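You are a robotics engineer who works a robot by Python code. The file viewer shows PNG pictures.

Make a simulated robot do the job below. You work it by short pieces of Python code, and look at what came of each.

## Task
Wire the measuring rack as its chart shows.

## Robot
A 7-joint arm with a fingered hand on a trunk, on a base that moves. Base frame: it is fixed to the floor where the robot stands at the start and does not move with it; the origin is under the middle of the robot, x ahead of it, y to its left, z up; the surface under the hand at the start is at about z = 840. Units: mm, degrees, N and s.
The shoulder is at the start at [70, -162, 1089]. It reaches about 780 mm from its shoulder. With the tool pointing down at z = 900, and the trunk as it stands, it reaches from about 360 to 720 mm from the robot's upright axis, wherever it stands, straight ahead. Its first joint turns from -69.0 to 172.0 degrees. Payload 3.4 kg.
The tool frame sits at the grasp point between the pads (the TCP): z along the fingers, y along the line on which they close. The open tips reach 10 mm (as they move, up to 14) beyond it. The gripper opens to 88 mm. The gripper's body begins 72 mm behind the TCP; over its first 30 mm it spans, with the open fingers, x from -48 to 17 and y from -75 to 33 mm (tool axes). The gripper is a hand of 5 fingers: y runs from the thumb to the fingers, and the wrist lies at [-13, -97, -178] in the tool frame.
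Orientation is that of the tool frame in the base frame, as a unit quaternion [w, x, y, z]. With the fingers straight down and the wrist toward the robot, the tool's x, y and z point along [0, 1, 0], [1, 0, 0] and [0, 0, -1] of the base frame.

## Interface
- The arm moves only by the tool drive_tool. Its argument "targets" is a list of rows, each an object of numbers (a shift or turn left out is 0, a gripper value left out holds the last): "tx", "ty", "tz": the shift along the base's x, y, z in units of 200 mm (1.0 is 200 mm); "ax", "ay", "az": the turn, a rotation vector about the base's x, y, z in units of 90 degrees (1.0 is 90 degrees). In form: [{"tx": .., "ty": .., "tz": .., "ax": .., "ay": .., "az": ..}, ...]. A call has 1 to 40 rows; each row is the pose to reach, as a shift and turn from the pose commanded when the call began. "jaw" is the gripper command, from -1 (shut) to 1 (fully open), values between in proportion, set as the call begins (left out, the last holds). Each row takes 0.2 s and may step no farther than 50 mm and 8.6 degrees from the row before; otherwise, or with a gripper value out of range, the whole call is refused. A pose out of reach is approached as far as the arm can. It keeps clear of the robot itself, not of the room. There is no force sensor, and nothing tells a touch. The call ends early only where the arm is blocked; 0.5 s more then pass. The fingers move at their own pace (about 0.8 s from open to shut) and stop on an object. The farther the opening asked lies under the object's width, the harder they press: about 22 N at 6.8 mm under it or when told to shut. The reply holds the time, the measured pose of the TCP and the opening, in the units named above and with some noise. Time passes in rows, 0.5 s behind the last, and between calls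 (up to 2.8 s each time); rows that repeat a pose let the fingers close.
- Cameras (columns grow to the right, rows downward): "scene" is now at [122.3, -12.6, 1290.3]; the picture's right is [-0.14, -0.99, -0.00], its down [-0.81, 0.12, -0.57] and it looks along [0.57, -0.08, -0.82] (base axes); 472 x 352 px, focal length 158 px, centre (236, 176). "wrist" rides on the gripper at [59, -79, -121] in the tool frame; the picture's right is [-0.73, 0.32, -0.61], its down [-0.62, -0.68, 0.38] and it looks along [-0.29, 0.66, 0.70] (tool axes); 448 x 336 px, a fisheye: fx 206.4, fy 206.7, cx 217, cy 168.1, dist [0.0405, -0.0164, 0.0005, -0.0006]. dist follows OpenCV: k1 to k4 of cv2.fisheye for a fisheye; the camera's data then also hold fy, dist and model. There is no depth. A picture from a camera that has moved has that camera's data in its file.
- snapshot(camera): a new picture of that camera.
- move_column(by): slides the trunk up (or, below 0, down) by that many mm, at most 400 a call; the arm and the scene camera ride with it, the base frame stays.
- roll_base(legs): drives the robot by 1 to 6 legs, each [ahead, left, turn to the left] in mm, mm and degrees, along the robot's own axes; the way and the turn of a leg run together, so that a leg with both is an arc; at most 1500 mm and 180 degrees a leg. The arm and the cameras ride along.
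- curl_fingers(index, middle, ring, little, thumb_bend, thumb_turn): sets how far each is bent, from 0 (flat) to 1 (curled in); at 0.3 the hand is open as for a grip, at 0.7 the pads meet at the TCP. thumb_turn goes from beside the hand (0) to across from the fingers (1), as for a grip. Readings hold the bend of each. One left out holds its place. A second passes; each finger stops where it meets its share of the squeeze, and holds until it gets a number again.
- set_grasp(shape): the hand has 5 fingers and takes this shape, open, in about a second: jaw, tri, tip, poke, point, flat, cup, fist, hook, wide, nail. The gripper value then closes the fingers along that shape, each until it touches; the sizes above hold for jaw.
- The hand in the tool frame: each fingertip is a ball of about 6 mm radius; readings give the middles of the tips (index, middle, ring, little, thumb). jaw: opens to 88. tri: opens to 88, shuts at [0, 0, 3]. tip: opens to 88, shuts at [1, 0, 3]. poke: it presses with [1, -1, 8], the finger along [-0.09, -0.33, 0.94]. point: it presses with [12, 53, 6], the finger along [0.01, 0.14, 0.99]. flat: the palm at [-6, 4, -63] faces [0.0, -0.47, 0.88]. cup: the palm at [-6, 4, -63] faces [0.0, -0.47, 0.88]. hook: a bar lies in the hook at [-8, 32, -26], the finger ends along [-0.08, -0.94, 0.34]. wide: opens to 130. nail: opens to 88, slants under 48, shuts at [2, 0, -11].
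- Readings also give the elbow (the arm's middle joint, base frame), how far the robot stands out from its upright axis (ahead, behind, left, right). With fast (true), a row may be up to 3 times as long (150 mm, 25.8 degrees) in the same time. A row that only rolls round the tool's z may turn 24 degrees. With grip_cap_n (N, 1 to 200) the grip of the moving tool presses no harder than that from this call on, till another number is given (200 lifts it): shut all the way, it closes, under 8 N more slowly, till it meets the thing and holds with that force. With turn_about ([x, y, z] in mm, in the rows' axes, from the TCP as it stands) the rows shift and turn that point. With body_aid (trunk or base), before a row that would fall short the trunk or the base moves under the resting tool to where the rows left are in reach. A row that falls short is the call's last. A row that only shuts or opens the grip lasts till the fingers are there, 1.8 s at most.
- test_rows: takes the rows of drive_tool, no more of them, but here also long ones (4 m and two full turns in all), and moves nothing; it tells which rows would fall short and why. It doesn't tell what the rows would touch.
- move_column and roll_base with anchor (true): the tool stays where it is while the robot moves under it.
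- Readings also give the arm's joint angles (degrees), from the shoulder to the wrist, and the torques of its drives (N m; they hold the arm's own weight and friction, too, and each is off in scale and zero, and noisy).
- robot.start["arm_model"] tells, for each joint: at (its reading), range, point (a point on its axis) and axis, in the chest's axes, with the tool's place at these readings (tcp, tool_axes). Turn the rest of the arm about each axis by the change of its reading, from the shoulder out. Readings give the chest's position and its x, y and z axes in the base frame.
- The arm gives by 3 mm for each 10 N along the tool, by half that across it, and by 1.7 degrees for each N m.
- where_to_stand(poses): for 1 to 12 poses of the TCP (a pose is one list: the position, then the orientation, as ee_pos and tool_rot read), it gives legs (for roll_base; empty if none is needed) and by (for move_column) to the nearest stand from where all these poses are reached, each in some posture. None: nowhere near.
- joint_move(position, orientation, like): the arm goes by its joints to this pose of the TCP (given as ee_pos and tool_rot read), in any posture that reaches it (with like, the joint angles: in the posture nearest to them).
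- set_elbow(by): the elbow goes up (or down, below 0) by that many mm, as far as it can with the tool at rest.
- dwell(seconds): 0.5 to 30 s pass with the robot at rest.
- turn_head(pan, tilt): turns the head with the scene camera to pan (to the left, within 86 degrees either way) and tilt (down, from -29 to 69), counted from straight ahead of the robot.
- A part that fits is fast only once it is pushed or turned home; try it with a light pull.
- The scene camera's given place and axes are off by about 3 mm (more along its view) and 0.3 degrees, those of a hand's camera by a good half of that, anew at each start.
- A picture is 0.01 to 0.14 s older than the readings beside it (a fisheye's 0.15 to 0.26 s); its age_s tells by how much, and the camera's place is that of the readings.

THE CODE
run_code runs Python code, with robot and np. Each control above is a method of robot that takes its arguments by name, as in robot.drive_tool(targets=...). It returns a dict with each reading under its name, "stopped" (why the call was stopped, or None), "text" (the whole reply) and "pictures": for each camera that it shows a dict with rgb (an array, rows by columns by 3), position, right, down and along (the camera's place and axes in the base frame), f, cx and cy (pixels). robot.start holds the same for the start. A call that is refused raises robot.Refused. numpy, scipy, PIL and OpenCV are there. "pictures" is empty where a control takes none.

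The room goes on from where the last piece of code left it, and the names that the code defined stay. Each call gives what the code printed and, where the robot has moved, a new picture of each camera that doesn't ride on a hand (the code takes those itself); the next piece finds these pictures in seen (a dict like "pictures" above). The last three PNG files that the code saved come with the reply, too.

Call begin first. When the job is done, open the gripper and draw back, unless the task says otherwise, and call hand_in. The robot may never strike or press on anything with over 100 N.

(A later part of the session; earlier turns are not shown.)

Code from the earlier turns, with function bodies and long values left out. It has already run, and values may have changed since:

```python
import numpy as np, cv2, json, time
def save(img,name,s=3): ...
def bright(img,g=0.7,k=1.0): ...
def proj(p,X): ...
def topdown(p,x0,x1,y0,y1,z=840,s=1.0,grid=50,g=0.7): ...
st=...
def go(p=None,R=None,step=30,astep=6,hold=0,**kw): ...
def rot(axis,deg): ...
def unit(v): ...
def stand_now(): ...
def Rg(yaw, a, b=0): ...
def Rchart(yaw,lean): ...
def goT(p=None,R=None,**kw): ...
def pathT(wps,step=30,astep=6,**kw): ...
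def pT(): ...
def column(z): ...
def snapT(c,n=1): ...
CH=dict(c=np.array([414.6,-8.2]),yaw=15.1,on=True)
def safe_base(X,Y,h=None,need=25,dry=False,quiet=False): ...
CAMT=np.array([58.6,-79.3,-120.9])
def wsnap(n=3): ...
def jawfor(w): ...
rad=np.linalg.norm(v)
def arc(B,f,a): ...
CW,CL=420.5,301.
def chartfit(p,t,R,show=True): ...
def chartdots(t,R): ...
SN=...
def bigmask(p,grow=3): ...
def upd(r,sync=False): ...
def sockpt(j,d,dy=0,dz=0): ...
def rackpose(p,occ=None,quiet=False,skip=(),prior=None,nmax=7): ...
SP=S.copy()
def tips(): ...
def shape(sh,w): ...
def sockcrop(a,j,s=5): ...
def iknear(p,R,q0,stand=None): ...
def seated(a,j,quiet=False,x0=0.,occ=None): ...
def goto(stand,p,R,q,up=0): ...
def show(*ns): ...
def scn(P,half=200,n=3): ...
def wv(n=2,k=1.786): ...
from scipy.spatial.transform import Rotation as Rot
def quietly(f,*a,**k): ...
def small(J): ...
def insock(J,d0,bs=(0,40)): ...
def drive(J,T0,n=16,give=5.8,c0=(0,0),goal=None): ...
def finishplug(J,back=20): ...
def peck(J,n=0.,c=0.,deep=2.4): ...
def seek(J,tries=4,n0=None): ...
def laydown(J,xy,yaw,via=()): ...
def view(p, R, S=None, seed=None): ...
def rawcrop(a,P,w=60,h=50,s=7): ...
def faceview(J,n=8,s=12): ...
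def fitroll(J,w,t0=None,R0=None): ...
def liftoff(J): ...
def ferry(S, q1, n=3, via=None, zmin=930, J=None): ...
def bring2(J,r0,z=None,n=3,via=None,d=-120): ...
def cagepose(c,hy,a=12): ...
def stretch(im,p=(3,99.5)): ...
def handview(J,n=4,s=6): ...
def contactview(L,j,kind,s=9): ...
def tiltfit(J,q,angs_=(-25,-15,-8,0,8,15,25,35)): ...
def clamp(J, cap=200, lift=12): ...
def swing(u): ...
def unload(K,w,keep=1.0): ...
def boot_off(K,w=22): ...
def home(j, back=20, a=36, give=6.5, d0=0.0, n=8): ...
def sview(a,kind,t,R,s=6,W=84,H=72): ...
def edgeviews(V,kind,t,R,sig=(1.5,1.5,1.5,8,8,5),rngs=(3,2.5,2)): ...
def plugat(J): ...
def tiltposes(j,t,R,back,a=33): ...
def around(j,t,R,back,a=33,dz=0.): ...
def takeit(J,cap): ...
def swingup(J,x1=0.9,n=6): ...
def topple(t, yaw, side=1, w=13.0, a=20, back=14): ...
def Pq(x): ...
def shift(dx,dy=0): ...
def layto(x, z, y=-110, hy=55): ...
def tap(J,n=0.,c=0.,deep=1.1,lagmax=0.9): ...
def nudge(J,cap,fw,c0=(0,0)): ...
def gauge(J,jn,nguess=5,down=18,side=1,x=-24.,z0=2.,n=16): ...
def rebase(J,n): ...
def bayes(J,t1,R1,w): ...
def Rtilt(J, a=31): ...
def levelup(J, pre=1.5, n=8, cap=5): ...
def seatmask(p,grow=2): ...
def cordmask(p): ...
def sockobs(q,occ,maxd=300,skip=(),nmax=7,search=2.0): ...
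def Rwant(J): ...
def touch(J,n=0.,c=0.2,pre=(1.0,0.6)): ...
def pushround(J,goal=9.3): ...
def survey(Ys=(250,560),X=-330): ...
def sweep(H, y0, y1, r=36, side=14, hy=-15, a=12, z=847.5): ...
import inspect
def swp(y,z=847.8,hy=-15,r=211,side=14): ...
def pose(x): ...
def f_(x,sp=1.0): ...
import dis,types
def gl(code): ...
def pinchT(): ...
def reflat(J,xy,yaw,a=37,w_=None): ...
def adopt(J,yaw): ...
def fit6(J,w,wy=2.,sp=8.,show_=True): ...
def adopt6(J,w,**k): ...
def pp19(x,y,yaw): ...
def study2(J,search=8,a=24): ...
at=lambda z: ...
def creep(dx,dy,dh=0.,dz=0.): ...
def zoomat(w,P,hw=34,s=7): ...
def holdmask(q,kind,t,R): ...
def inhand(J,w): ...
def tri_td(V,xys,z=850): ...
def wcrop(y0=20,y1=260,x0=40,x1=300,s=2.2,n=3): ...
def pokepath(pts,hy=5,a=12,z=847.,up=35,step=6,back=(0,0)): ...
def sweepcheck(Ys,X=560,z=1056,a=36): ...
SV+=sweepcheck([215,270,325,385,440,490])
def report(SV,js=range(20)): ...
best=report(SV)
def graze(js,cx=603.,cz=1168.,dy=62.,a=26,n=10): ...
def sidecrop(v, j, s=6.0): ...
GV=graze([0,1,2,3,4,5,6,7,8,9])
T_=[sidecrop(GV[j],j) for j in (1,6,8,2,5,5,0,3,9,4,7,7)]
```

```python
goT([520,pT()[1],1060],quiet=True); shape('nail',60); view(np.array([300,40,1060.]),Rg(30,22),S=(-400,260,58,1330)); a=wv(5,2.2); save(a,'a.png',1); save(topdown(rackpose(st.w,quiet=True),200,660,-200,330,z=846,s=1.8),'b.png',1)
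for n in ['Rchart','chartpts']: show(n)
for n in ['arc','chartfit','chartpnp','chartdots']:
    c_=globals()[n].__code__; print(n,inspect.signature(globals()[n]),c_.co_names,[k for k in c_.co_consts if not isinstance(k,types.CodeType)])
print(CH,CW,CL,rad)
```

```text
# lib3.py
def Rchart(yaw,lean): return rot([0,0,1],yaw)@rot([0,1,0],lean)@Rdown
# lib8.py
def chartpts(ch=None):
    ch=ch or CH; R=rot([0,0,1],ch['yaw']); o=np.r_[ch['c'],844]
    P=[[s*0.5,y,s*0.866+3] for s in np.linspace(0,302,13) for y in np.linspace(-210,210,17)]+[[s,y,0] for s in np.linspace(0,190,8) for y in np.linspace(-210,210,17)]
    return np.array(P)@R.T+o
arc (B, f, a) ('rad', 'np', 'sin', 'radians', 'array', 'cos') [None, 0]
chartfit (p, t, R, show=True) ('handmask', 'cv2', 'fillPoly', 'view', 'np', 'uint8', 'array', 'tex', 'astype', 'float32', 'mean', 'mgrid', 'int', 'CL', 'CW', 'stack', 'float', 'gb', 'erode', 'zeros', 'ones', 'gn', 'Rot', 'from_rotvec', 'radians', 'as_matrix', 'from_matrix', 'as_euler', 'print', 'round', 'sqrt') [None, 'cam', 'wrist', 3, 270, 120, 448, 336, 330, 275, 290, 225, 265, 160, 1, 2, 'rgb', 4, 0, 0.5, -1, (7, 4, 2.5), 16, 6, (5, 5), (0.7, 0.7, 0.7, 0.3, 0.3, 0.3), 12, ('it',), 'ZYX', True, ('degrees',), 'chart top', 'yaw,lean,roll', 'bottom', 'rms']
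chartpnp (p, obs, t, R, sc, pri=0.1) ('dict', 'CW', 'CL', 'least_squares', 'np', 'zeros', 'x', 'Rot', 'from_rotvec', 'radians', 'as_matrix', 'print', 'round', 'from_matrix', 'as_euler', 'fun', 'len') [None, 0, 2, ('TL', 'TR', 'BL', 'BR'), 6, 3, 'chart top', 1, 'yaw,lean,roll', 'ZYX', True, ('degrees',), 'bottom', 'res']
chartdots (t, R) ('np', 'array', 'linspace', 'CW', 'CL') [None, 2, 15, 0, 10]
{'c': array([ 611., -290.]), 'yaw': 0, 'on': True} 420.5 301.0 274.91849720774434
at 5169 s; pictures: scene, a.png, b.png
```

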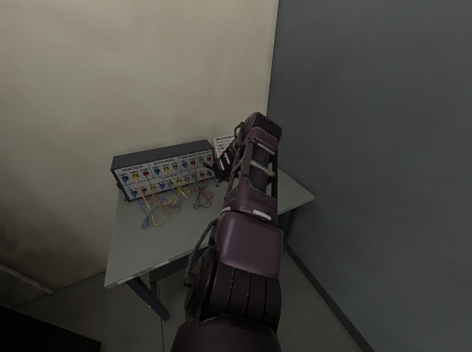

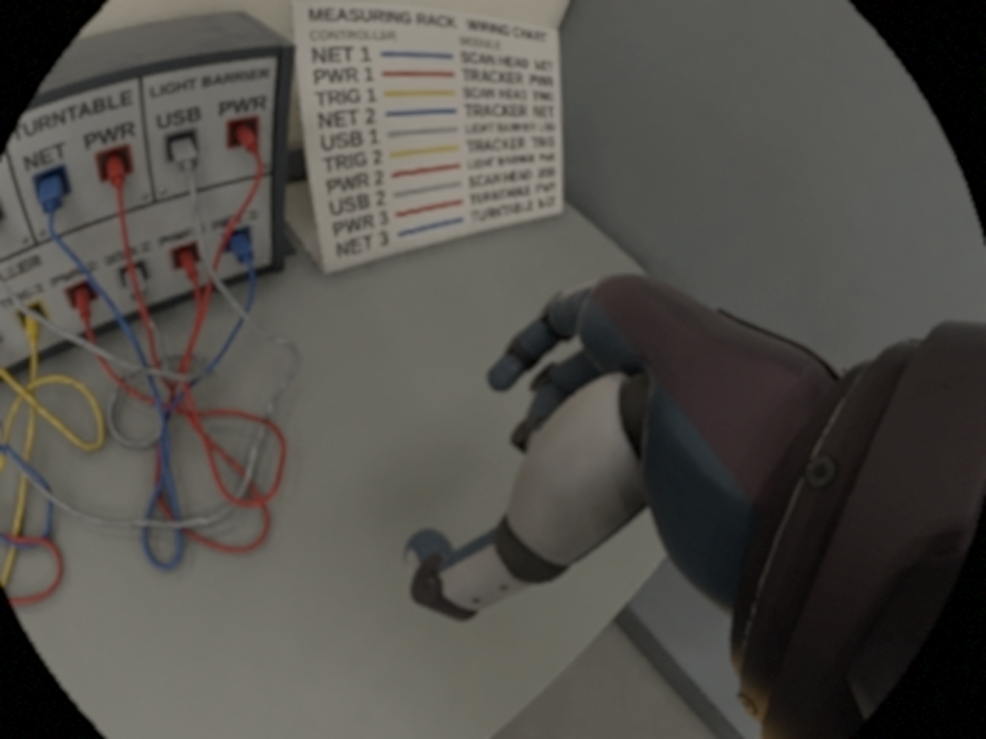

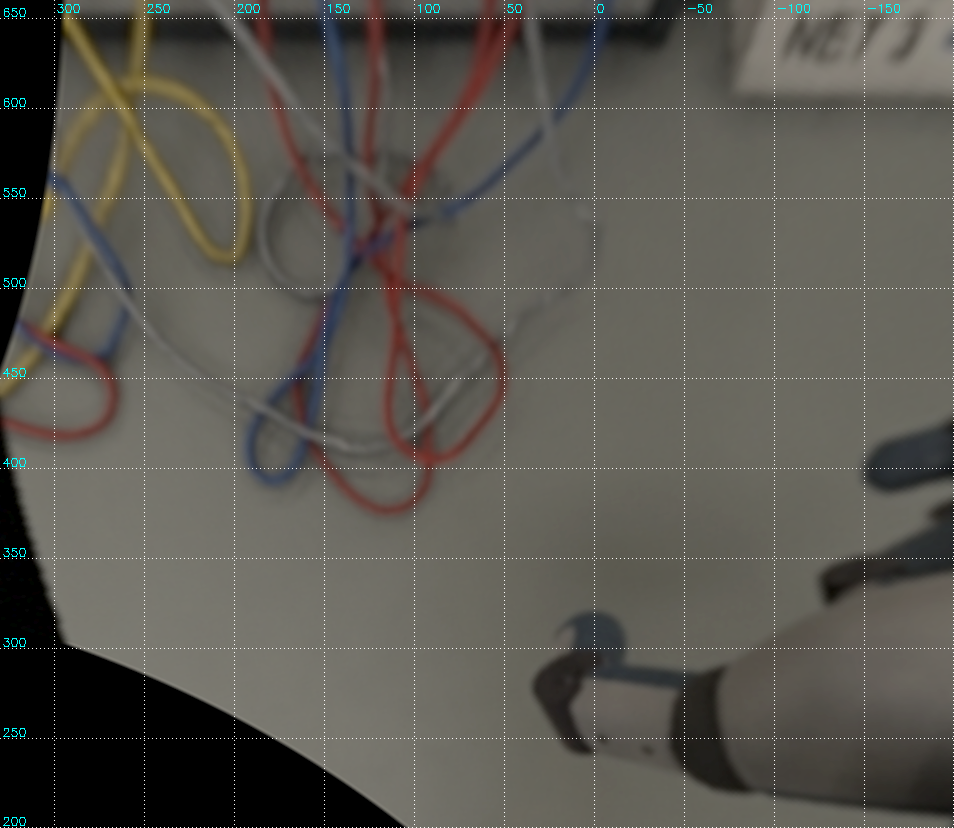

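```python
Rc=rot([0,0,1],1e-9)@rot([0,1,0],29.5); tc=np.array([611+301*np.sin(np.radians(29.5)),-290,843+301*np.cos(np.radians(29.5))]); D_=chartdots(tc,Rc); print(tc.round(),D_.min(0).round(),D_.max(0).round())
print(arc(np.array([611,-290,843.]),np.array([1.,0,0]),29.5).round(1),arc(np.array([611,-290,843.]),np.array([1.,0,0]),13).round(1))
upd(robot.set_grasp(shape='jaw'),True); go(hold=2,jaw=jawfor(44),quiet=True,free=False); print(tips())
SEEDC=np.array([47,65,-39,41,67,-63,10.]); Rh_=Rchart(0,15); G_=np.array([747,-290,1082.]); S_=(-5,-165,45,1400)
for p_ in (G_,G_-Rh_[:,2]*45,G_+[-60,0,110],G_+[-74,0,45]): q_,e_,m_=iknear(p_,Rh_,SEEDC,np.array(S_,float)); print(p_.round(),q_.round(),round(e_,1),round(m_))
show('goto'); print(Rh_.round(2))
```

```text
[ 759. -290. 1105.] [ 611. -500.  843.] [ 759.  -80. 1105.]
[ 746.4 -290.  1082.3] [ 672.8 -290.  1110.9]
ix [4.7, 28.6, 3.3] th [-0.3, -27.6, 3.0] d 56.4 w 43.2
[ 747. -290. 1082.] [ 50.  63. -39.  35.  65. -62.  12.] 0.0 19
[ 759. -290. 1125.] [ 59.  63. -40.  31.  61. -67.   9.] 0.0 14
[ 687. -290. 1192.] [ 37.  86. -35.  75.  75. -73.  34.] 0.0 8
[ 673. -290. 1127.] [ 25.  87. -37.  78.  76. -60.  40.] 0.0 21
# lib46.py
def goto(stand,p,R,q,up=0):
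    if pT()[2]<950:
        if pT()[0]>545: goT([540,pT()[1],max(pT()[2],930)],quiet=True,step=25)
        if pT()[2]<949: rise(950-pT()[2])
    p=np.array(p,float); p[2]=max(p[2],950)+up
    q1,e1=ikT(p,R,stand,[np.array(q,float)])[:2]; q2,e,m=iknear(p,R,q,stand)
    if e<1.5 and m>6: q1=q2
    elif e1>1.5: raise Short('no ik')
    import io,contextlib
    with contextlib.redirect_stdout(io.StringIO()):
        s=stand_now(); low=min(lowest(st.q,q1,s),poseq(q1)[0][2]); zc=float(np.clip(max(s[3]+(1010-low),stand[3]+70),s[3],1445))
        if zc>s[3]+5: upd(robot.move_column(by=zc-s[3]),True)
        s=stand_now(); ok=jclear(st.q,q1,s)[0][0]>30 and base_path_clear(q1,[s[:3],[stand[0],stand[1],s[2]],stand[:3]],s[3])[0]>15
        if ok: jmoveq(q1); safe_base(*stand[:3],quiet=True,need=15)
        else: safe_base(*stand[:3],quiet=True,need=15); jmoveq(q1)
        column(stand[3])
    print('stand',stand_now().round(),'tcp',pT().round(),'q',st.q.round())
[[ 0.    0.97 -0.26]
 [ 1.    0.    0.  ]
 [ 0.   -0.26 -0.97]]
at 5172 s; pictures: scene
```

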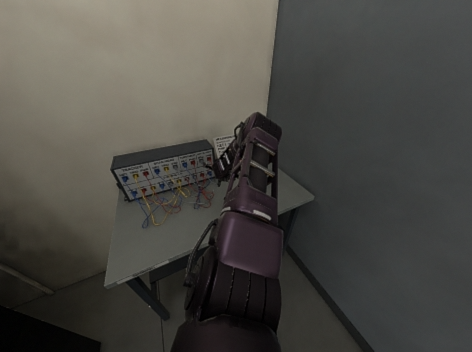

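```python
goT([400,0,1180],step=25,quiet=True); p_=G_+[-70,0,100]; q_=iknear(p_,Rh_,SEEDC,np.array(S_,float))[0]; goto(S_,p_,Rh_,q_)
goT(G_+[-30,0,62],step=12,hold=3,quiet=True); w=wsnap(4); a_=rackpose(w,quiet=True); res=chartfit(a_,tc,Rc); print(type(res)); t1_,R1_=res[:2]
im=cv2.resize(bright(w['rgb']),None,fx=2,fy=2,interpolation=cv2.INTER_CUBIC)
for u in proj(a_,chartdots(t1_,R1_)): cv2.circle(im,(int(u[0]*2+1),int(u[1]*2+1)),2,(0,255,0),-1)
save(im,'a.png',1)
```

```text
stand [ -15. -166.   44. 1401.] tcp [ 666. -302. 1188.] q [ 36.  90. -39.  79.  77. -69.  37.]
chart top [ 758.9 -289.1 1107.9] yaw,lean,roll [-0.3 30.   0.1] bottom [ 608.2 -287.5  847.4] rms 0.061
<class 'tuple'>
at 5188 s; pictures: scene, a.png
```

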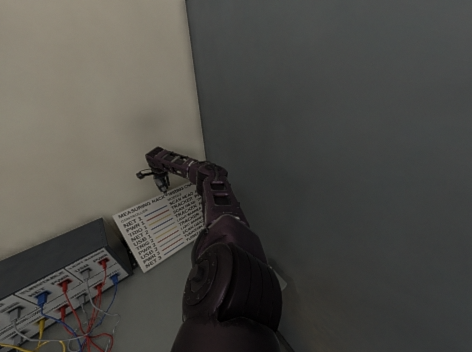

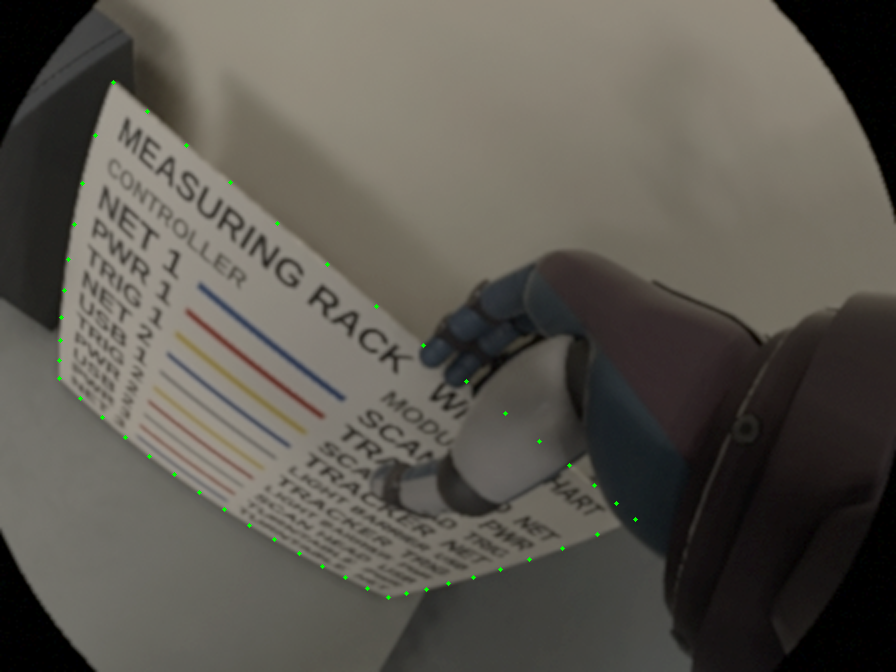

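```python
o=a_['off']; print(o.round(1)); Rh_=Rchart(-0.3,15); G_=t1_+R1_@np.array([1.5,0,-30.])-o
goT(G_-Rh_[:,2]*50,Rh_,step=10,hold=1,quiet=True,free=False); goT(G_,step=7,hold=2,quiet=True,free=False); i0=wv(2,1.2)
go(hold=4,jaw=-1,grip_cap_n=6,quiet=True,free=False); go(hold=2,jaw=-1,grip_cap_n=200,quiet=True,free=False); print(G_.round(1),st.last['fingertips'],st.last['grip_width'])
w=wsnap(3); a_=rackpose(w,quiet=True); t2_,R2_=chartfit(a_,t1_,R1_)[:2]; save(np.hstack([i0,wv(2,1.2)]),'a.png',1); T0_=np.array(st.last['joint torques'])
```

```text
[ 0.6  0.1 -0.5]
[ 744.5 -289.1 1081.7] [[6.5, 4.5, 2.6], [-10.0, 4.9, 4.1], [-22.9, 5.2, -0.3], [-35.9, 6.0, -9.0], [0.4, -6.0, 2.6]] 0.2
chart top [ 756.4 -288.3 1107. ] yaw,lean,roll [-1.8 30.1  0.2] bottom [ 605.6 -282.5  846.5] rms 0.062
at 5196 s; pictures: scene, a.png
```

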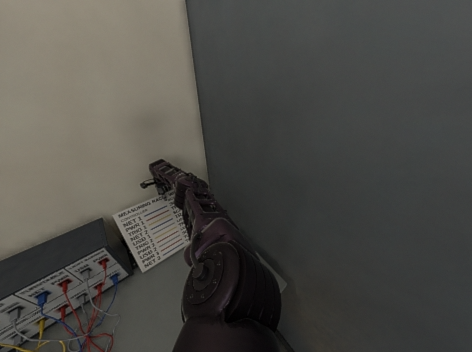

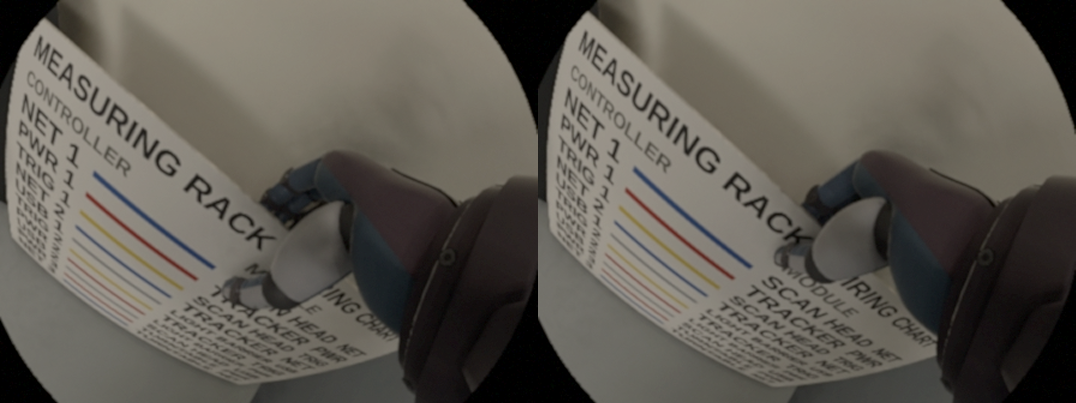

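```python
for f in ['arc','Rchart','goT','creep','safe_base','chartfit','chartdots']:
    try: show(f)
    except Exception as e: print(f,e)
print(stand_now(), pT())
```

```text
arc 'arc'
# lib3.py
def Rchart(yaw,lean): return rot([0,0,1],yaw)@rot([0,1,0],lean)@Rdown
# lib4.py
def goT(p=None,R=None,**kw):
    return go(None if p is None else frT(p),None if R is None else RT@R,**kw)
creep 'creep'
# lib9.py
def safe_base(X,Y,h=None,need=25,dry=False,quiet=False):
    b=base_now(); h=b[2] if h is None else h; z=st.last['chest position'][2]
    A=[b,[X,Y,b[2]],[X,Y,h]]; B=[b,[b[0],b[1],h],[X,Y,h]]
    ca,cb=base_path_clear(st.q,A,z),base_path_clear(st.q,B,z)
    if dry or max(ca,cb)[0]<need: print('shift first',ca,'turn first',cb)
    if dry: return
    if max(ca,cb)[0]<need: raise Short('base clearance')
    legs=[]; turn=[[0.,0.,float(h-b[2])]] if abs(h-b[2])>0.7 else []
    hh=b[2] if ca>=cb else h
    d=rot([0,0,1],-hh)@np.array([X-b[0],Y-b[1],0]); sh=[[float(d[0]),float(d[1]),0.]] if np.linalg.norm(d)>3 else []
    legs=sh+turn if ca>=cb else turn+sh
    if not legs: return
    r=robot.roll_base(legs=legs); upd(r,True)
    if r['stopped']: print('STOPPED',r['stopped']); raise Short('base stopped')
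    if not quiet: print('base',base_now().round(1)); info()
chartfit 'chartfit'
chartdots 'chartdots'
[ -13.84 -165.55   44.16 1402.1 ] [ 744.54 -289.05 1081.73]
at 5196 s; pictures: none, as the robot has not moved
```

```python
import inspect,os,glob
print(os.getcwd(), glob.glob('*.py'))
for f in ['go','pathT','column','orbit']:
    try: show(f)
    except Exception as e: print(f,e)
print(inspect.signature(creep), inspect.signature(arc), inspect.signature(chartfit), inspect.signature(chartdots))
print(CH)
print(arc([605.6,-282.5,843],np.array([1,0,0.]),29.5),arc([605.6,-282.5,843],np.array([1,0,0.]),13))
```

```text
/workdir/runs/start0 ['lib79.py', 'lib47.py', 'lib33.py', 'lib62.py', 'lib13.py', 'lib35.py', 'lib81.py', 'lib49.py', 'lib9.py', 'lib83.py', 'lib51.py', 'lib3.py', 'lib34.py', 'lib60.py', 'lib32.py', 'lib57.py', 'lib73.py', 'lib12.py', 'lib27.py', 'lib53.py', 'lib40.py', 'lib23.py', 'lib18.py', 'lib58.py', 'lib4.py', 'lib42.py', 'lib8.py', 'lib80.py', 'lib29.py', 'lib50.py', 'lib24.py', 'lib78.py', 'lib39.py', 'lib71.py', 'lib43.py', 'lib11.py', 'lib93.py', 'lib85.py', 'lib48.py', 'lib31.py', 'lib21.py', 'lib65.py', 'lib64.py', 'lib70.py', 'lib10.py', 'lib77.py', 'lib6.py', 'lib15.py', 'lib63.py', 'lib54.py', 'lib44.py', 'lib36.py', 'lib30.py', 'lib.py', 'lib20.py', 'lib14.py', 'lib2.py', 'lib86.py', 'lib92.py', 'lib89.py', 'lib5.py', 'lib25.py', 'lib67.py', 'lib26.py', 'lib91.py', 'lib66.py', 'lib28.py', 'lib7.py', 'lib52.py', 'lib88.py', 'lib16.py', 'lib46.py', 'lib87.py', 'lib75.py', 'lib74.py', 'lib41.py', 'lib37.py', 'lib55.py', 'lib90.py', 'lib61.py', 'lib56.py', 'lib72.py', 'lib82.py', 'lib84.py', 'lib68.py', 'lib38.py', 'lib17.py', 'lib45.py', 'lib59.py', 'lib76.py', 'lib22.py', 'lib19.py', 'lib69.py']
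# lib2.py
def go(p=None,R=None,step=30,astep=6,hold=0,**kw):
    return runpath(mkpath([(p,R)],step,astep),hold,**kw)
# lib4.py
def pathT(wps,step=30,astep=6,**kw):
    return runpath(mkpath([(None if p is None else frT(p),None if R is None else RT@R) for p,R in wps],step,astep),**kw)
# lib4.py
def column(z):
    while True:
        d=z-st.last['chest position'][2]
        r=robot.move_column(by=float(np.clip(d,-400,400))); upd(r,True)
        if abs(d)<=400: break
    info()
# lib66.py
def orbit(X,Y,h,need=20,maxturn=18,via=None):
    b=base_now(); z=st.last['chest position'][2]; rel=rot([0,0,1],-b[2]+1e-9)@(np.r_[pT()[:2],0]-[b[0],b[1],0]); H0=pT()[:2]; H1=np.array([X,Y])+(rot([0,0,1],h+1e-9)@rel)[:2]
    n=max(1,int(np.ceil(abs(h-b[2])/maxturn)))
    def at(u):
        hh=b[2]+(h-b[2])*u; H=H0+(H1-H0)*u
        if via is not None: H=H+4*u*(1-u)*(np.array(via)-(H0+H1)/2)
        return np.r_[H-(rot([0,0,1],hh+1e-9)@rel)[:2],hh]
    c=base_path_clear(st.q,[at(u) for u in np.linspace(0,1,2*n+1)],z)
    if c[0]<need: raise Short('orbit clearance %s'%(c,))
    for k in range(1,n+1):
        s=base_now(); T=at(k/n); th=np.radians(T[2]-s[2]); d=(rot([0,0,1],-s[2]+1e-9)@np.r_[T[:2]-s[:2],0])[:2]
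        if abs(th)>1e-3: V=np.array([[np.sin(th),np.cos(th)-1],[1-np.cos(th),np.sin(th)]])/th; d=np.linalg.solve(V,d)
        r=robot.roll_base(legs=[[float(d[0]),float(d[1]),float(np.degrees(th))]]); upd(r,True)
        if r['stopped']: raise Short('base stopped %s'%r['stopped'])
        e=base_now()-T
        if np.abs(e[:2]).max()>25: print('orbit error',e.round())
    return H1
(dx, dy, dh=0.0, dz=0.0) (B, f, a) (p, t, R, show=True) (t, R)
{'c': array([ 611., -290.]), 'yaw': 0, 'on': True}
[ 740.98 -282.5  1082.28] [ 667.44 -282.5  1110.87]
at 5196 s; pictures: none, as the robot has not moved
```

```python
import subprocess
try: show('runpath')
except Exception as e: print(e)
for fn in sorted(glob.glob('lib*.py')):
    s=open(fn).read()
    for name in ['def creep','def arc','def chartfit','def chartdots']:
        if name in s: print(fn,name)
import dis
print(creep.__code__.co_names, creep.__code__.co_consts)
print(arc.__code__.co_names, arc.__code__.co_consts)
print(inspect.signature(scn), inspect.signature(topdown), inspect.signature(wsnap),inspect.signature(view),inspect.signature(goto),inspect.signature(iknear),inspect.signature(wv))
```

```text
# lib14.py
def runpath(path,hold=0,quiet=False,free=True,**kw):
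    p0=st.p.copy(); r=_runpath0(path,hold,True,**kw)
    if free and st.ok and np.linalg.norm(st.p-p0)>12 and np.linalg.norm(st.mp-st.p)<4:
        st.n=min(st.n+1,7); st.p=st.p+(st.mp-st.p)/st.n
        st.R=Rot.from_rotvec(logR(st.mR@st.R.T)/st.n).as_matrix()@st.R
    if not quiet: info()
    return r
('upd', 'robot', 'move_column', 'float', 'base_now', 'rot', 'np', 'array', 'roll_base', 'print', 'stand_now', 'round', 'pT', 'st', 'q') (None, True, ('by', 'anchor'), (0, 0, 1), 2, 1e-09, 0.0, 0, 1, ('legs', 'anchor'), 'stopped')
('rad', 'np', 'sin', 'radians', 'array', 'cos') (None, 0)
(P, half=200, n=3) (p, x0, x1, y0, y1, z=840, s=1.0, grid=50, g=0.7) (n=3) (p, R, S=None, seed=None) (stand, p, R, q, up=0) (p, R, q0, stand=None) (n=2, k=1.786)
at 5196 s; pictures: none, as the robot has not moved
```

```python
p=wsnap(3); save(p['rgb'],'w.png',1.5)
s=robot.snapshot(camera='scene'); 
im=s['pictures']['scene']['rgb'] if 'pictures' in s else s['rgb']
save(im,'s.png',2)
print(st.last['text'][-900:])
```

```text
t: 5195.5
ee_pos: [682.6, -410.9, 1081.6]
tool_rot: [-0.101, 0.759, 0.638, -0.085]
grip_width: 0.2
shape: jaw
bend: [0.71, 0.7, 0.7, 0.7, 0.7, 1.0]
fingertips: [[6.5, 4.5, 2.6], [-10.0, 4.9, 4.1], [-22.9, 5.2, -0.3], [-35.9, 6.0, -9.0], [0.4, -6.0, 2.6]]
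joint angles: [53.0, 59.5, -36.5, 30.8, 59.9, -63.0, 9.1]
joint torques: [8.45, 6.44, 1.59, 1.9, 0.04, 0.36, 0.11]
elbow: [374.1, -379.6, 1316.1]
joints allow a turn about the tool's z of: [30.0, -10.0]
trunk travel left (down, up): [-887.0, 53.0]
robot x, y, heading: [-42.7, -155.5, 34.2]
stands out: [506.0, 261.0, 261.0, 684.0]
chest position: [-42.1, -160.7, 1402.1]
chest axes: [[0.8265, 0.5629, -0.0005], [-0.5629, 0.8265, 0.003], [0.0021, -0.0021, 1.0]]
head pan, tilt: [-84.9, 35.9]
at 5196 s; pictures: w.png, s.png
```

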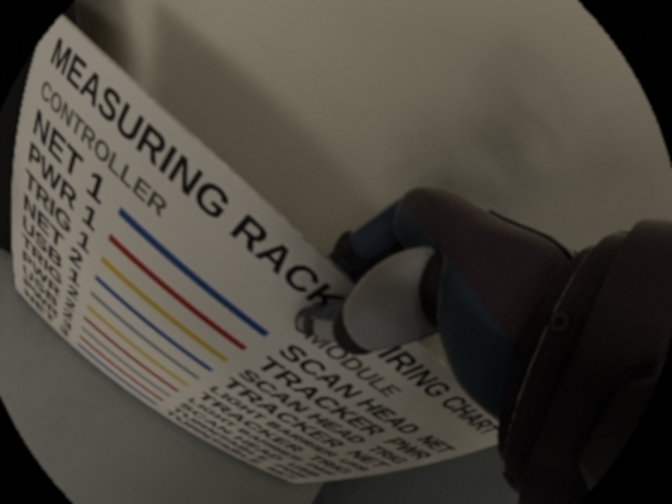

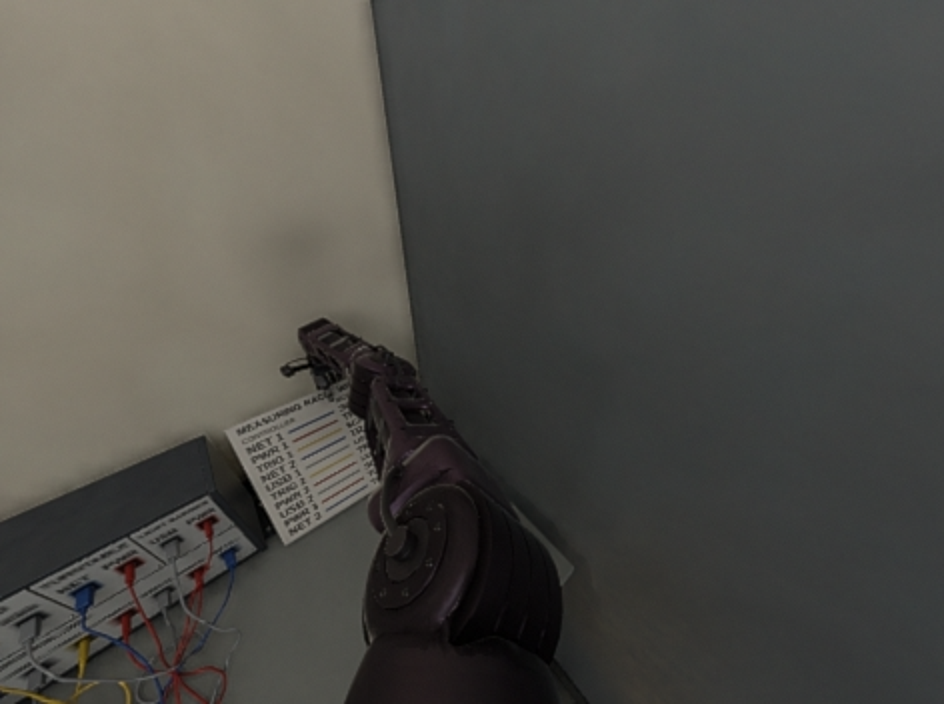

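```python
Bc=np.array([605.6,-282.5,843.]); fy=rot([0,0,1],-1.8); ay_=fy@np.array([0,1,0.])
def carc(da,B=Bc,G=G_,ax=ay_): return B+rot(ax,-da+1e-9)@(np.array(G)-B)
for da in [0,4,8,12,16.5]:
    p=carc(da); print(da,p.round(1), iknear(p,Rh_,st.q,stand_now()))
for dz in [20,40,60]:
    p=carc(16.5)+[0,0,dz]; print(dz,iknear(p,Rh_,st.q,stand_now()))
```

```text
0 [ 744.5 -289.1 1081.7] (array([ 54.76,  58.1 , -36.58,  26.96,  59.64, -62.11,   7.13]), np.float64(0.00337583301327631), np.float64(18.889230892107392))
4 [ 727.6 -288.5 1090.8] (array([ 44.42,  65.01, -34.74,  44.66,  62.45, -65.01,  17.65]), np.float64(0.00024700960302620186), np.float64(15.99102003643219))
8 [ 710.  -288.  1098.8] (array([ 37.24,  70.28, -33.54,  56.03,  65.08, -65.58,  24.88]), np.float64(7.129115390880877e-06), np.float64(15.415684284579967))
12 [ 691.9 -287.4 1105.4] (array([ 30.82,  75.22, -32.55,  65.23,  67.68, -64.83,  31.14]), np.float64(0.0010691933570527528), np.float64(16.172883555767882))
16.5 [ 671.  -286.7 1111.4] (array([ 23.69,  80.81, -31.55,  74.15,  70.55, -62.55,  37.71]), np.float64(5.241232986046392e-05), np.float64(18.45372520689007))
20 (array([ 25.47,  82.45, -31.46,  75.47,  71.57, -64.84,  37.64]), np.float64(2.0733782483927323e-05), np.float64(16.15843526804055))
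40 (array([ 27.62,  83.75, -31.26,  76.47,  72.34, -67.44,  37.34]), np.float64(1.4594864435921667e-05), np.float64(13.559786319350309))
60 (array([ 30.14,  84.67, -30.95,  77.15,  72.77, -70.39,  36.83]), np.float64(3.087346488234109e-05), np.float64(10.611931882416258))
at 5196 s; pictures: none, as the robot has not moved
```

```python
CH['on']=False
pathT([(carc(da),Rh_) for da in [2,4,6,8,10,12,14,16]],step=10,free=False)
robot.dwell(seconds=0.7)
p=rackpose(wsnap(3),quiet=True) if False else wsnap(3)
tt=Bc+rot(ay_,-16)@(t2_-Bc); RR=rot(ay_,-16)@R2_
out=chartfit(p,tt,RR); t3_,R3_=out[:2]
print(t3_, np.degrees(np.arctan2(-R3_[0,1],R3_[1,1])), np.degrees(np.arcsin(R3_[0,2])), R3_.round(3))
save(p['rgb'],'w.png',1.5)
print(np.array(st.last['joint torques'])-T0_)
```

```text
t 5197.7 posT [ 674.2 -287.3 1110.6] err [ 0.8 -0.4 -0.2] rerr [-0.2 -0.  -0. ] q [ 26  81 -34  74  71 -62  38] elb [ 391 -414 1356] w 0.2 chz 1401.9
chart top [ 676.8 -299.2 1129.1] yaw,lean,roll [ 2.5 17.1  1. ] bottom [ 588.3 -297.8  841.5] rms 0.21
[ 676.81 -299.23 1129.14] 2.2388984641079617 17.106058343661072 [[ 0.95 -0.04  0.29]
 [ 0.04  1.   -0.01]
 [-0.29  0.02  0.96]]
[-1.6   3.67  2.66 -1.45 -0.2  -0.14 -0.02]
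at 5198 s; pictures: scene, w.png
```

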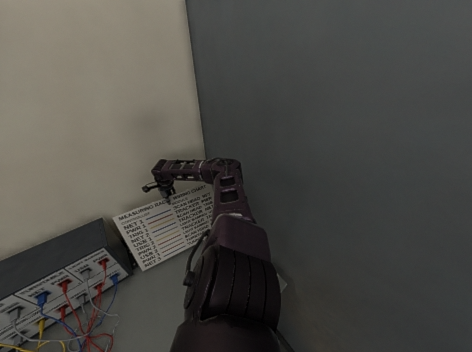

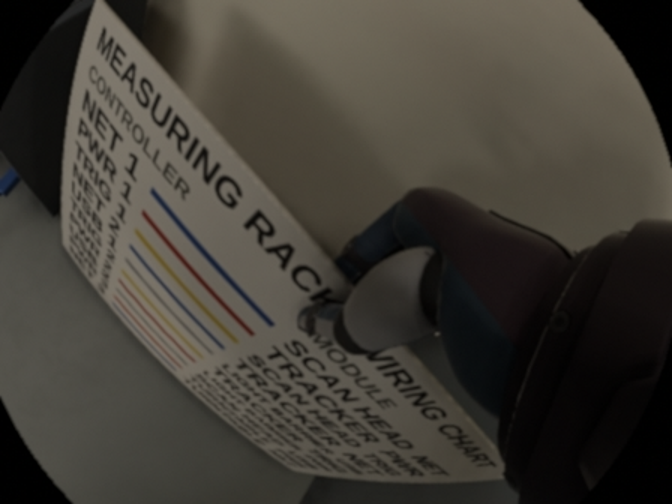

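```python
P0=carc(16)
pathT([(P0+[0,0,dz],Rh_) for dz in [4,8,12,16,20]],step=4,free=False)
robot.dwell(seconds=1.0)
p=wsnap(3); t3_,R3_=chartfit(p,t3_+[0,0,20],R3_)[:2]
save(p['rgb'],'w.png',1.5)
print(np.array(st.last['joint torques'])-T0_, st.last['fingertips'])
```

```text
t 5200.0 posT [ 672.5 -287.5 1131.2] err [-0.8 -0.6  0.4] rerr [-0.2 -0.  -0. ] q [ 27  83 -33  76  71 -65  38] elb [ 393 -414 1360] w 0.2 chz 1401.9
chart top [ 677.8 -313.7 1144.8] yaw,lean,roll [ 7.3 20.5  5.8] bottom [ 569.9 -296.9  864.3] rms 0.186
[-2.62  3.54  2.48 -1.45 -0.29 -0.08 -0.05] [[2.9, 4.6, 3.0], [-6.8, 3.6, 2.9], [-21.7, 3.1, -0.9], [-37.1, 1.5, -12.0], [-0.4, -5.4, 0.9]]
at 5201 s; pictures: scene, w.png
```

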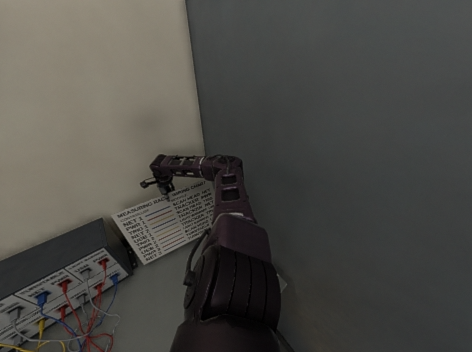

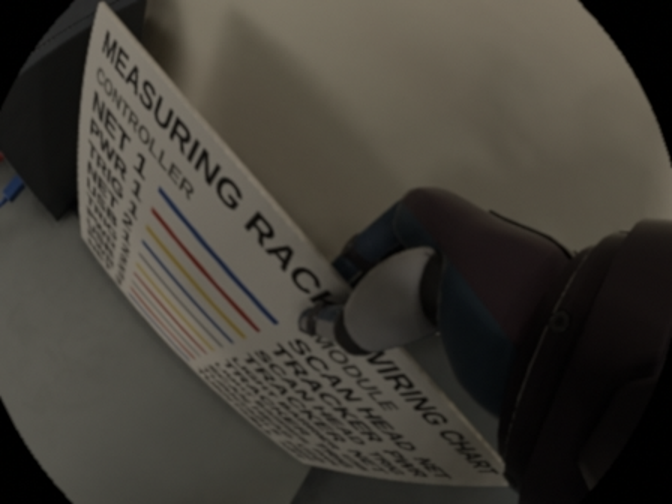

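```python
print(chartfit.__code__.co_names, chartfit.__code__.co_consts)
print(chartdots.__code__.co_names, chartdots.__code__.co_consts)
d=chartdots(t3_,R3_); print(type(d), np.array(d).shape if not isinstance(d,tuple) else [np.array(x).shape for x in d])
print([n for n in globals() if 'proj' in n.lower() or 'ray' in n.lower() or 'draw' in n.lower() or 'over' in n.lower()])
print(CW,CL)
```

```text
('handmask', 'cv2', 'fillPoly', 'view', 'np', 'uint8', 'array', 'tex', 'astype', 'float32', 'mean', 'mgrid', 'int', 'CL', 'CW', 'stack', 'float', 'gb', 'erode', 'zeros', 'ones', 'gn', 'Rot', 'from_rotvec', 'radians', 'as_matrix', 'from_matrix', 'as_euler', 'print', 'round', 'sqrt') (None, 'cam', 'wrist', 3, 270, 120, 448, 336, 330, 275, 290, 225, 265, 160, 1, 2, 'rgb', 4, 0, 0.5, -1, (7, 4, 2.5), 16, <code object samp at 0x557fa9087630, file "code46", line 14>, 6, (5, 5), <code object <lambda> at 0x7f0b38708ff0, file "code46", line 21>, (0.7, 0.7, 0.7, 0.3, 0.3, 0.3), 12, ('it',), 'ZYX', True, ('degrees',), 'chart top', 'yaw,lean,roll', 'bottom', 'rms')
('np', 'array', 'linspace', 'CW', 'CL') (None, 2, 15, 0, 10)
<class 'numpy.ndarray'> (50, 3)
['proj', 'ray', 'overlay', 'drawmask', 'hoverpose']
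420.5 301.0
at 5201 s; pictures: none, as the robot has not moved
```

```python
show('proj'); show('ray'); show('overlay')
```

```text
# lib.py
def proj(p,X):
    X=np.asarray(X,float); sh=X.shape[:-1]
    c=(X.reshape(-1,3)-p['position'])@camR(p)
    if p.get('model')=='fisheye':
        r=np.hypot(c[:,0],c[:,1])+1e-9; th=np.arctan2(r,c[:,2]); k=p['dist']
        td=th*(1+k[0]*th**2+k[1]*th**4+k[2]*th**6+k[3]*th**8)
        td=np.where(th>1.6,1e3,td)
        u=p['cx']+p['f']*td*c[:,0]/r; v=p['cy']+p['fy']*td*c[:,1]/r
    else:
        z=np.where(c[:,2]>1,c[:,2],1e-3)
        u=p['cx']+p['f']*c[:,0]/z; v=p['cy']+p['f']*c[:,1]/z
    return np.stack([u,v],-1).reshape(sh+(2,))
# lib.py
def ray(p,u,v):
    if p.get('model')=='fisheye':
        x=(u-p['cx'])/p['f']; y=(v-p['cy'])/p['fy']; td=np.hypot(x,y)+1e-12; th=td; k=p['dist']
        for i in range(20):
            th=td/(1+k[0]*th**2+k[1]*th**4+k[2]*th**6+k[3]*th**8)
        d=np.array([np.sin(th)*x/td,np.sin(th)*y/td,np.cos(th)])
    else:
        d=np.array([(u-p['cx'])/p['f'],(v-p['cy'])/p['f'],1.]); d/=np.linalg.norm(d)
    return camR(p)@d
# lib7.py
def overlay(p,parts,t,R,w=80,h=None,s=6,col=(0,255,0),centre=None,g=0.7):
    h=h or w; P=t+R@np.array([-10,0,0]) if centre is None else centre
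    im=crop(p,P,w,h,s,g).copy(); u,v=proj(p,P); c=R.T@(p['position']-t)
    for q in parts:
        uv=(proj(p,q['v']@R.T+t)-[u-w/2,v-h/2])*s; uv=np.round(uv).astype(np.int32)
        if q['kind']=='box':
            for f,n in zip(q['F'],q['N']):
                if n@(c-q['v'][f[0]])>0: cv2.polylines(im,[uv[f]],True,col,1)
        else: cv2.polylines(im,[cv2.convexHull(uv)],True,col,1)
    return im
at 5201 s; pictures: none, as the robot has not moved
```

```python
def chartshow(p,t,R,name='c.png',s=2.2):
    im=cv2.resize(np.clip(255*(p['rgb']/255.)**0.7,0,255).astype(np.uint8),None,fx=s,fy=s,interpolation=cv2.INTER_CUBIC)
    for q in proj(p,chartdots(t,R)): cv2.circle(im,(int((q[0]+.5)*s),int((q[1]+.5)*s)),2,(0,255,0),-1)
    save(im,name,1)
print(p['position'], pT())
chartshow(p,t3_,R3_)
```

```text
[ 627.78 -228.16 1268.2 ] [ 673.38 -286.82 1130.81]
at 5201 s; pictures: c.png
```

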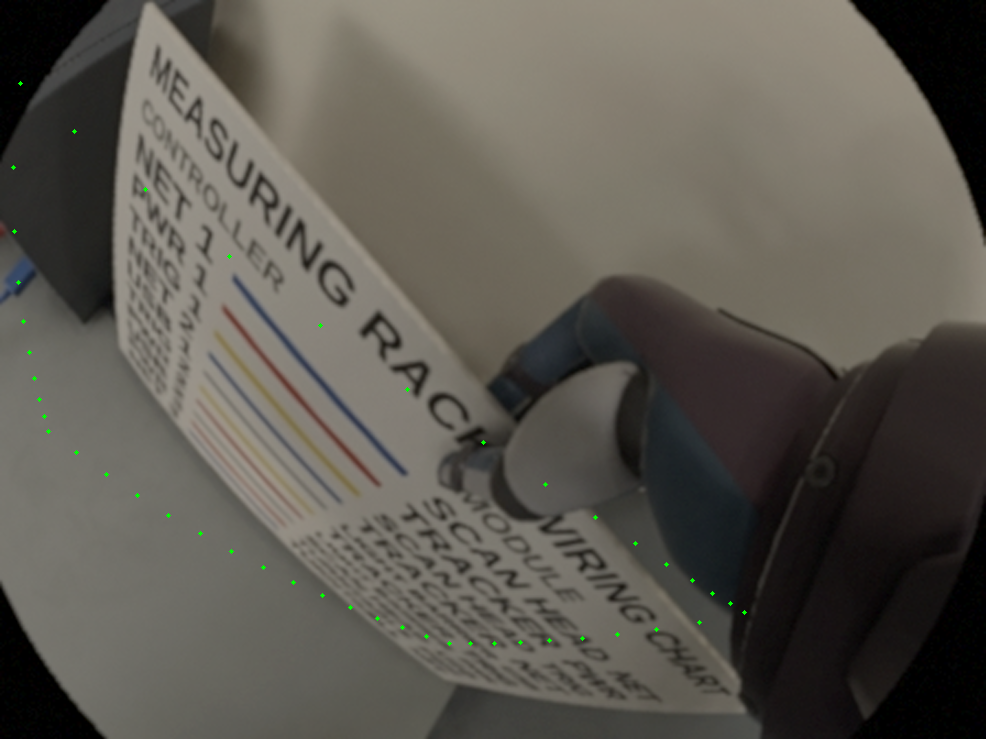

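```python
from scipy.optimize import least_squares
def ccorn(t,R): 
    return t+np.array([[0,CW/2,0],[0,CW/2,-CL],[0,-CW/2,-CL],[0,-CW/2,0]])@R.T
def cornfit(p,uv,t,R,edge=None):
    def f(x):
        Rr=Rot.from_rotvec(x[3:]).as_matrix()@R; c=ccorn(t+x[:3],Rr); r=[]
        for i,q in enumerate(uv):
            if q is not None: r+=list(proj(p,c[i])-q)
        r+=list(x[:3]*0.01)
        return r
    s=least_squares(f,np.zeros(6)+1e-6,x_scale=[10,10,10,.1,.1,.1]); x=s.x
    t=t+x[:3]; R=Rot.from_rotvec(x[3:]).as_matrix()@R
    print('top',t.round(1),'ypr',Rot.from_matrix(R).as_euler('ZYX',degrees=True).round(1),'res',np.abs(s.fun).max().round(2)); print(ccorn(t,R).round(0))
    return t,R
t4_,R4_=cornfit(p,[np.array(q)/2.2-.5 for q in [(148,2),(120,348),(445,680),(748,714)]],np.array([678,-288,1150.]),rot([0,1,0],16))
chartshow(p,t4_,R4_)
```

```text
top [ 675.  -297.1 1157.2] ypr [-12.   14.4  -1.7] res 2.63
[[ 717.  -91. 1151.]
 [ 642.  -85.  860.]
 [ 558. -496.  872.]
 [ 633. -503. 1163.]]
at 5201 s; pictures: c.png
```

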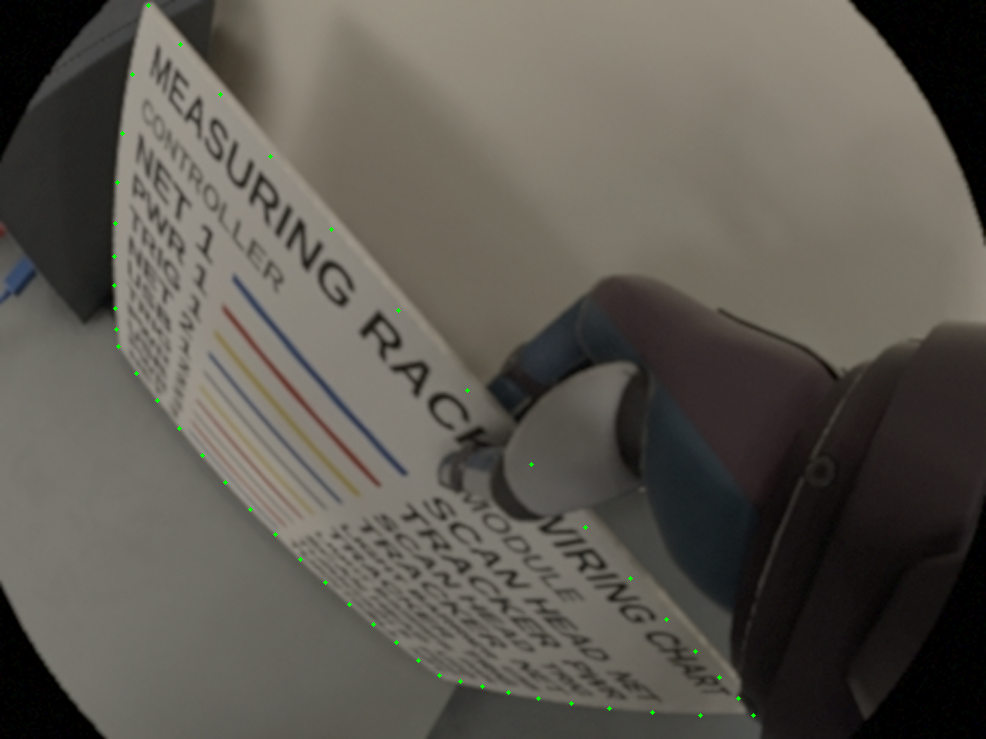

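```python
t3_,R3_=chartfit(p,t4_,R4_)[:2]
print(ccorn(t3_,R3_).round(0))
def footc(t,R):
    b=ccorn(t,R)[1:3]; d=R@rot([0,1,0],-30)@np.array([190,0,0.]); return b+d
print(footc(t3_,R3_).round(0))
chartshow(p,t3_,R3_)
show('scn')
```

```text
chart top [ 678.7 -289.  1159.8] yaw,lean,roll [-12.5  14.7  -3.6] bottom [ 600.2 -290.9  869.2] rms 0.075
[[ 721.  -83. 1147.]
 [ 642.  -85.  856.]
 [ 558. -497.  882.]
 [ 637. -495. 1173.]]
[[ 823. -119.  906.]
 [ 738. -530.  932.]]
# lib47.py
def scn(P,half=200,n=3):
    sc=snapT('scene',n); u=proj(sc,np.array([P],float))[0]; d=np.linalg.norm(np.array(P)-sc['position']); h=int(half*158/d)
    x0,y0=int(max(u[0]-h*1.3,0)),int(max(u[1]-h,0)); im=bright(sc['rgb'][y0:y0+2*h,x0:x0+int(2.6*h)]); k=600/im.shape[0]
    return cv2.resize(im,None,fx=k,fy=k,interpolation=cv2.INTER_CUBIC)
at 5201 s; pictures: c.png
```

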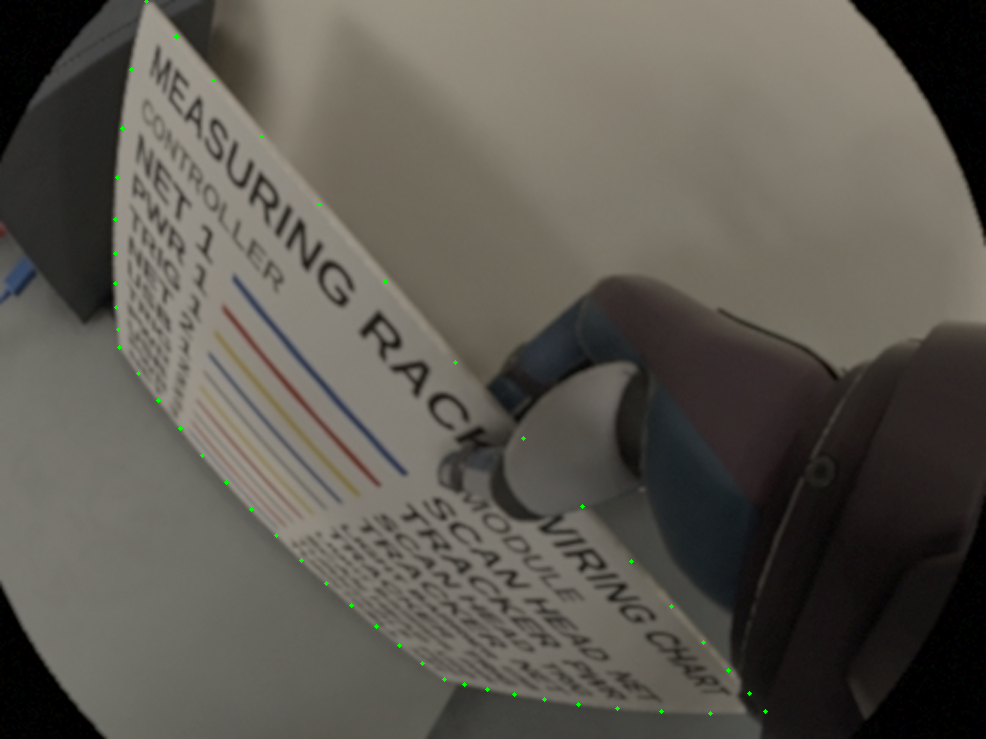

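```python
q=st.q.copy()
for X in [650,600,550,500,450,400,350]:
    r=iknear(np.array([X,-287,1135.]),Rh_,q,stand_now()); q=r[0]; print(X,r[0].round(),round(r[1],2),round(r[2],1))
print()
for S in [(-150,-166,44,1402),(-200,-100,44,1402),(-250,50,44,1402),(-250,100,55,1402),(-300,100,55,1402)]:
  for P,yaw in [((255,-20,1112),12),((321,-20,1082),12),((310,-20,1124),12)]:
    r=iknear(np.array(P,float),Rchart(yaw,15),[20,85,-32,80,72,-62,40],np.array(S,float)); print(S,P,r[0].round(),round(r[1],2),round(r[2],1))
```

```text
650 [ 21.  89. -34.  83.  75. -60.  44.] 0.0 21.0
600 [ 12. 102. -40.  99.  78. -47.  58.] 0.0 33.6
550 [ 12. 111. -48. 112.  71. -40.  72.] 0.0 31.8
500 [ 14. 116. -55. 124.  60. -38.  86.] 0.0 19.7
450 [ 18. 119. -63. 135.  48. -40.  99.] 0.0 8.5
400 [ 23. 121. -71. 144.  37. -44. 108.] 21.3 0.0
350 [ 27. 125. -81. 144.  25. -49. 116.] 138.89 0.0

(-150, -166, 44, 1402) (255, -20, 1112) [  91.   55. -114.  131.   54.  -81.  115.] 0.62 0.0
(-150, -166, 44, 1402) (321, -20, 1082) [ 66.  59. -86. 117.  49. -81.  94.] 1.93 0.0
(-150, -166, 44, 1402) (310, -20, 1124) [  84.   60. -100.  122.   57.  -81.   99.] 1.43 0.0
(-200, -100, 44, 1402) (255, -20, 1112) [ 62.  73. -80. 130.  51. -81.  93.] 11.89 0.0
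(-200, -100, 44, 1402) (321, -20, 1082) [ 36.  67. -49. 114.  48. -81.  74.] 0.78 0.0
(-200, -100, 44, 1402) (310, -20, 1124) [ 55.  73. -66. 119.  55. -81.  79.] 4.96 0.0
(-250, 50, 44, 1402) (255, -20, 1112) [  6. 108. -44. 125.  55. -43.  82.] 0.0 18.7
(-250, 50, 44, 1402) (321, -20, 1082) [  6.  94. -36. 107.  63. -47.  62.] 0.0 33.8
(-250, 50, 44, 1402) (310, -20, 1124) [  9. 102. -37. 113.  68. -47.  64.] 0.0 31.3
(-250, 100, 55, 1402) (255, -20, 1112) [ 24. 122. -83. 123.  44. -21.  89.] 0.0 20.7
(-250, 100, 55, 1402) (321, -20, 1082) [  9. 114. -70. 106.  62. -14.  75.] 0.0 33.2
(-250, 100, 55, 1402) (310, -20, 1124) [ 10. 122. -70. 111.  72. -13.  67.] 0.0 25.3
(-300, 100, 55, 1402) (255, -20, 1112) [ 12. 120. -72. 112.  64. -14.  73.] 0.0 27.3
(-300, 100, 55, 1402) (321, -20, 1082) [  5. 109. -62.  92.  97. -16.  38.] 0.0 37.9
(-300, 100, 55, 1402) (310, -20, 1124) [ 11. 116. -65.  98. 100. -19.  36.] 0.0 31.0
at 5201 s; pictures: none, as the robot has not moved
```

```python
goT(np.array([562,-287,1138.]),Rh_,step=8,free=False)
robot.dwell(seconds=1.0)
p=wsnap(3); t3_,R3_=chartfit(p,t3_+[-111,0,7],R3_)[:2]; print(ccorn(t3_,R3_).round(0)); chartshow(p,t3_,R3_,s=1.6)
r=robot.turn_head(pan=86,tilt=50); upd(r,True)
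sc=snapT('scene',2); im=cv2.resize(sc['rgb'],None,fx=1.8,fy=1.8)
for c in [(-319,-166),(-319,104)]:
    a=np.linspace(0,2*np.pi,40); P=np.c_[c[0]+261*np.cos(a),c[1]+261*np.sin(a),0*a]
    for q in proj(sc,P): 
        if abs(q).max()<2000: cv2.circle(im,(int(q[0]*1.8),int(q[1]*1.8)),2,(0,255,0),-1)
save(im,'s.png',1)
```

```text
t 5204.9 posT [ 561.4 -287.  1137.8] err [-0.6  0.  -0.2] rerr [-0.3 -0.1 -0.1] q [ 18 108 -49 110  73 -45  68] elb [ 353 -449 1477] w 0.2 chz 1401.9
chart top [ 560.8 -270.9 1178. ] yaw,lean,roll [-12.1  12.3  -7.9] bottom [ 489.8 -298.   886.7] rms 0.165
[[ 599.  -66. 1150.]
 [ 528.  -93.  858.]
 [ 452. -503.  915.]
 [ 523. -476. 1206.]]
at 5209 s; pictures: scene, c.png, s.png
```

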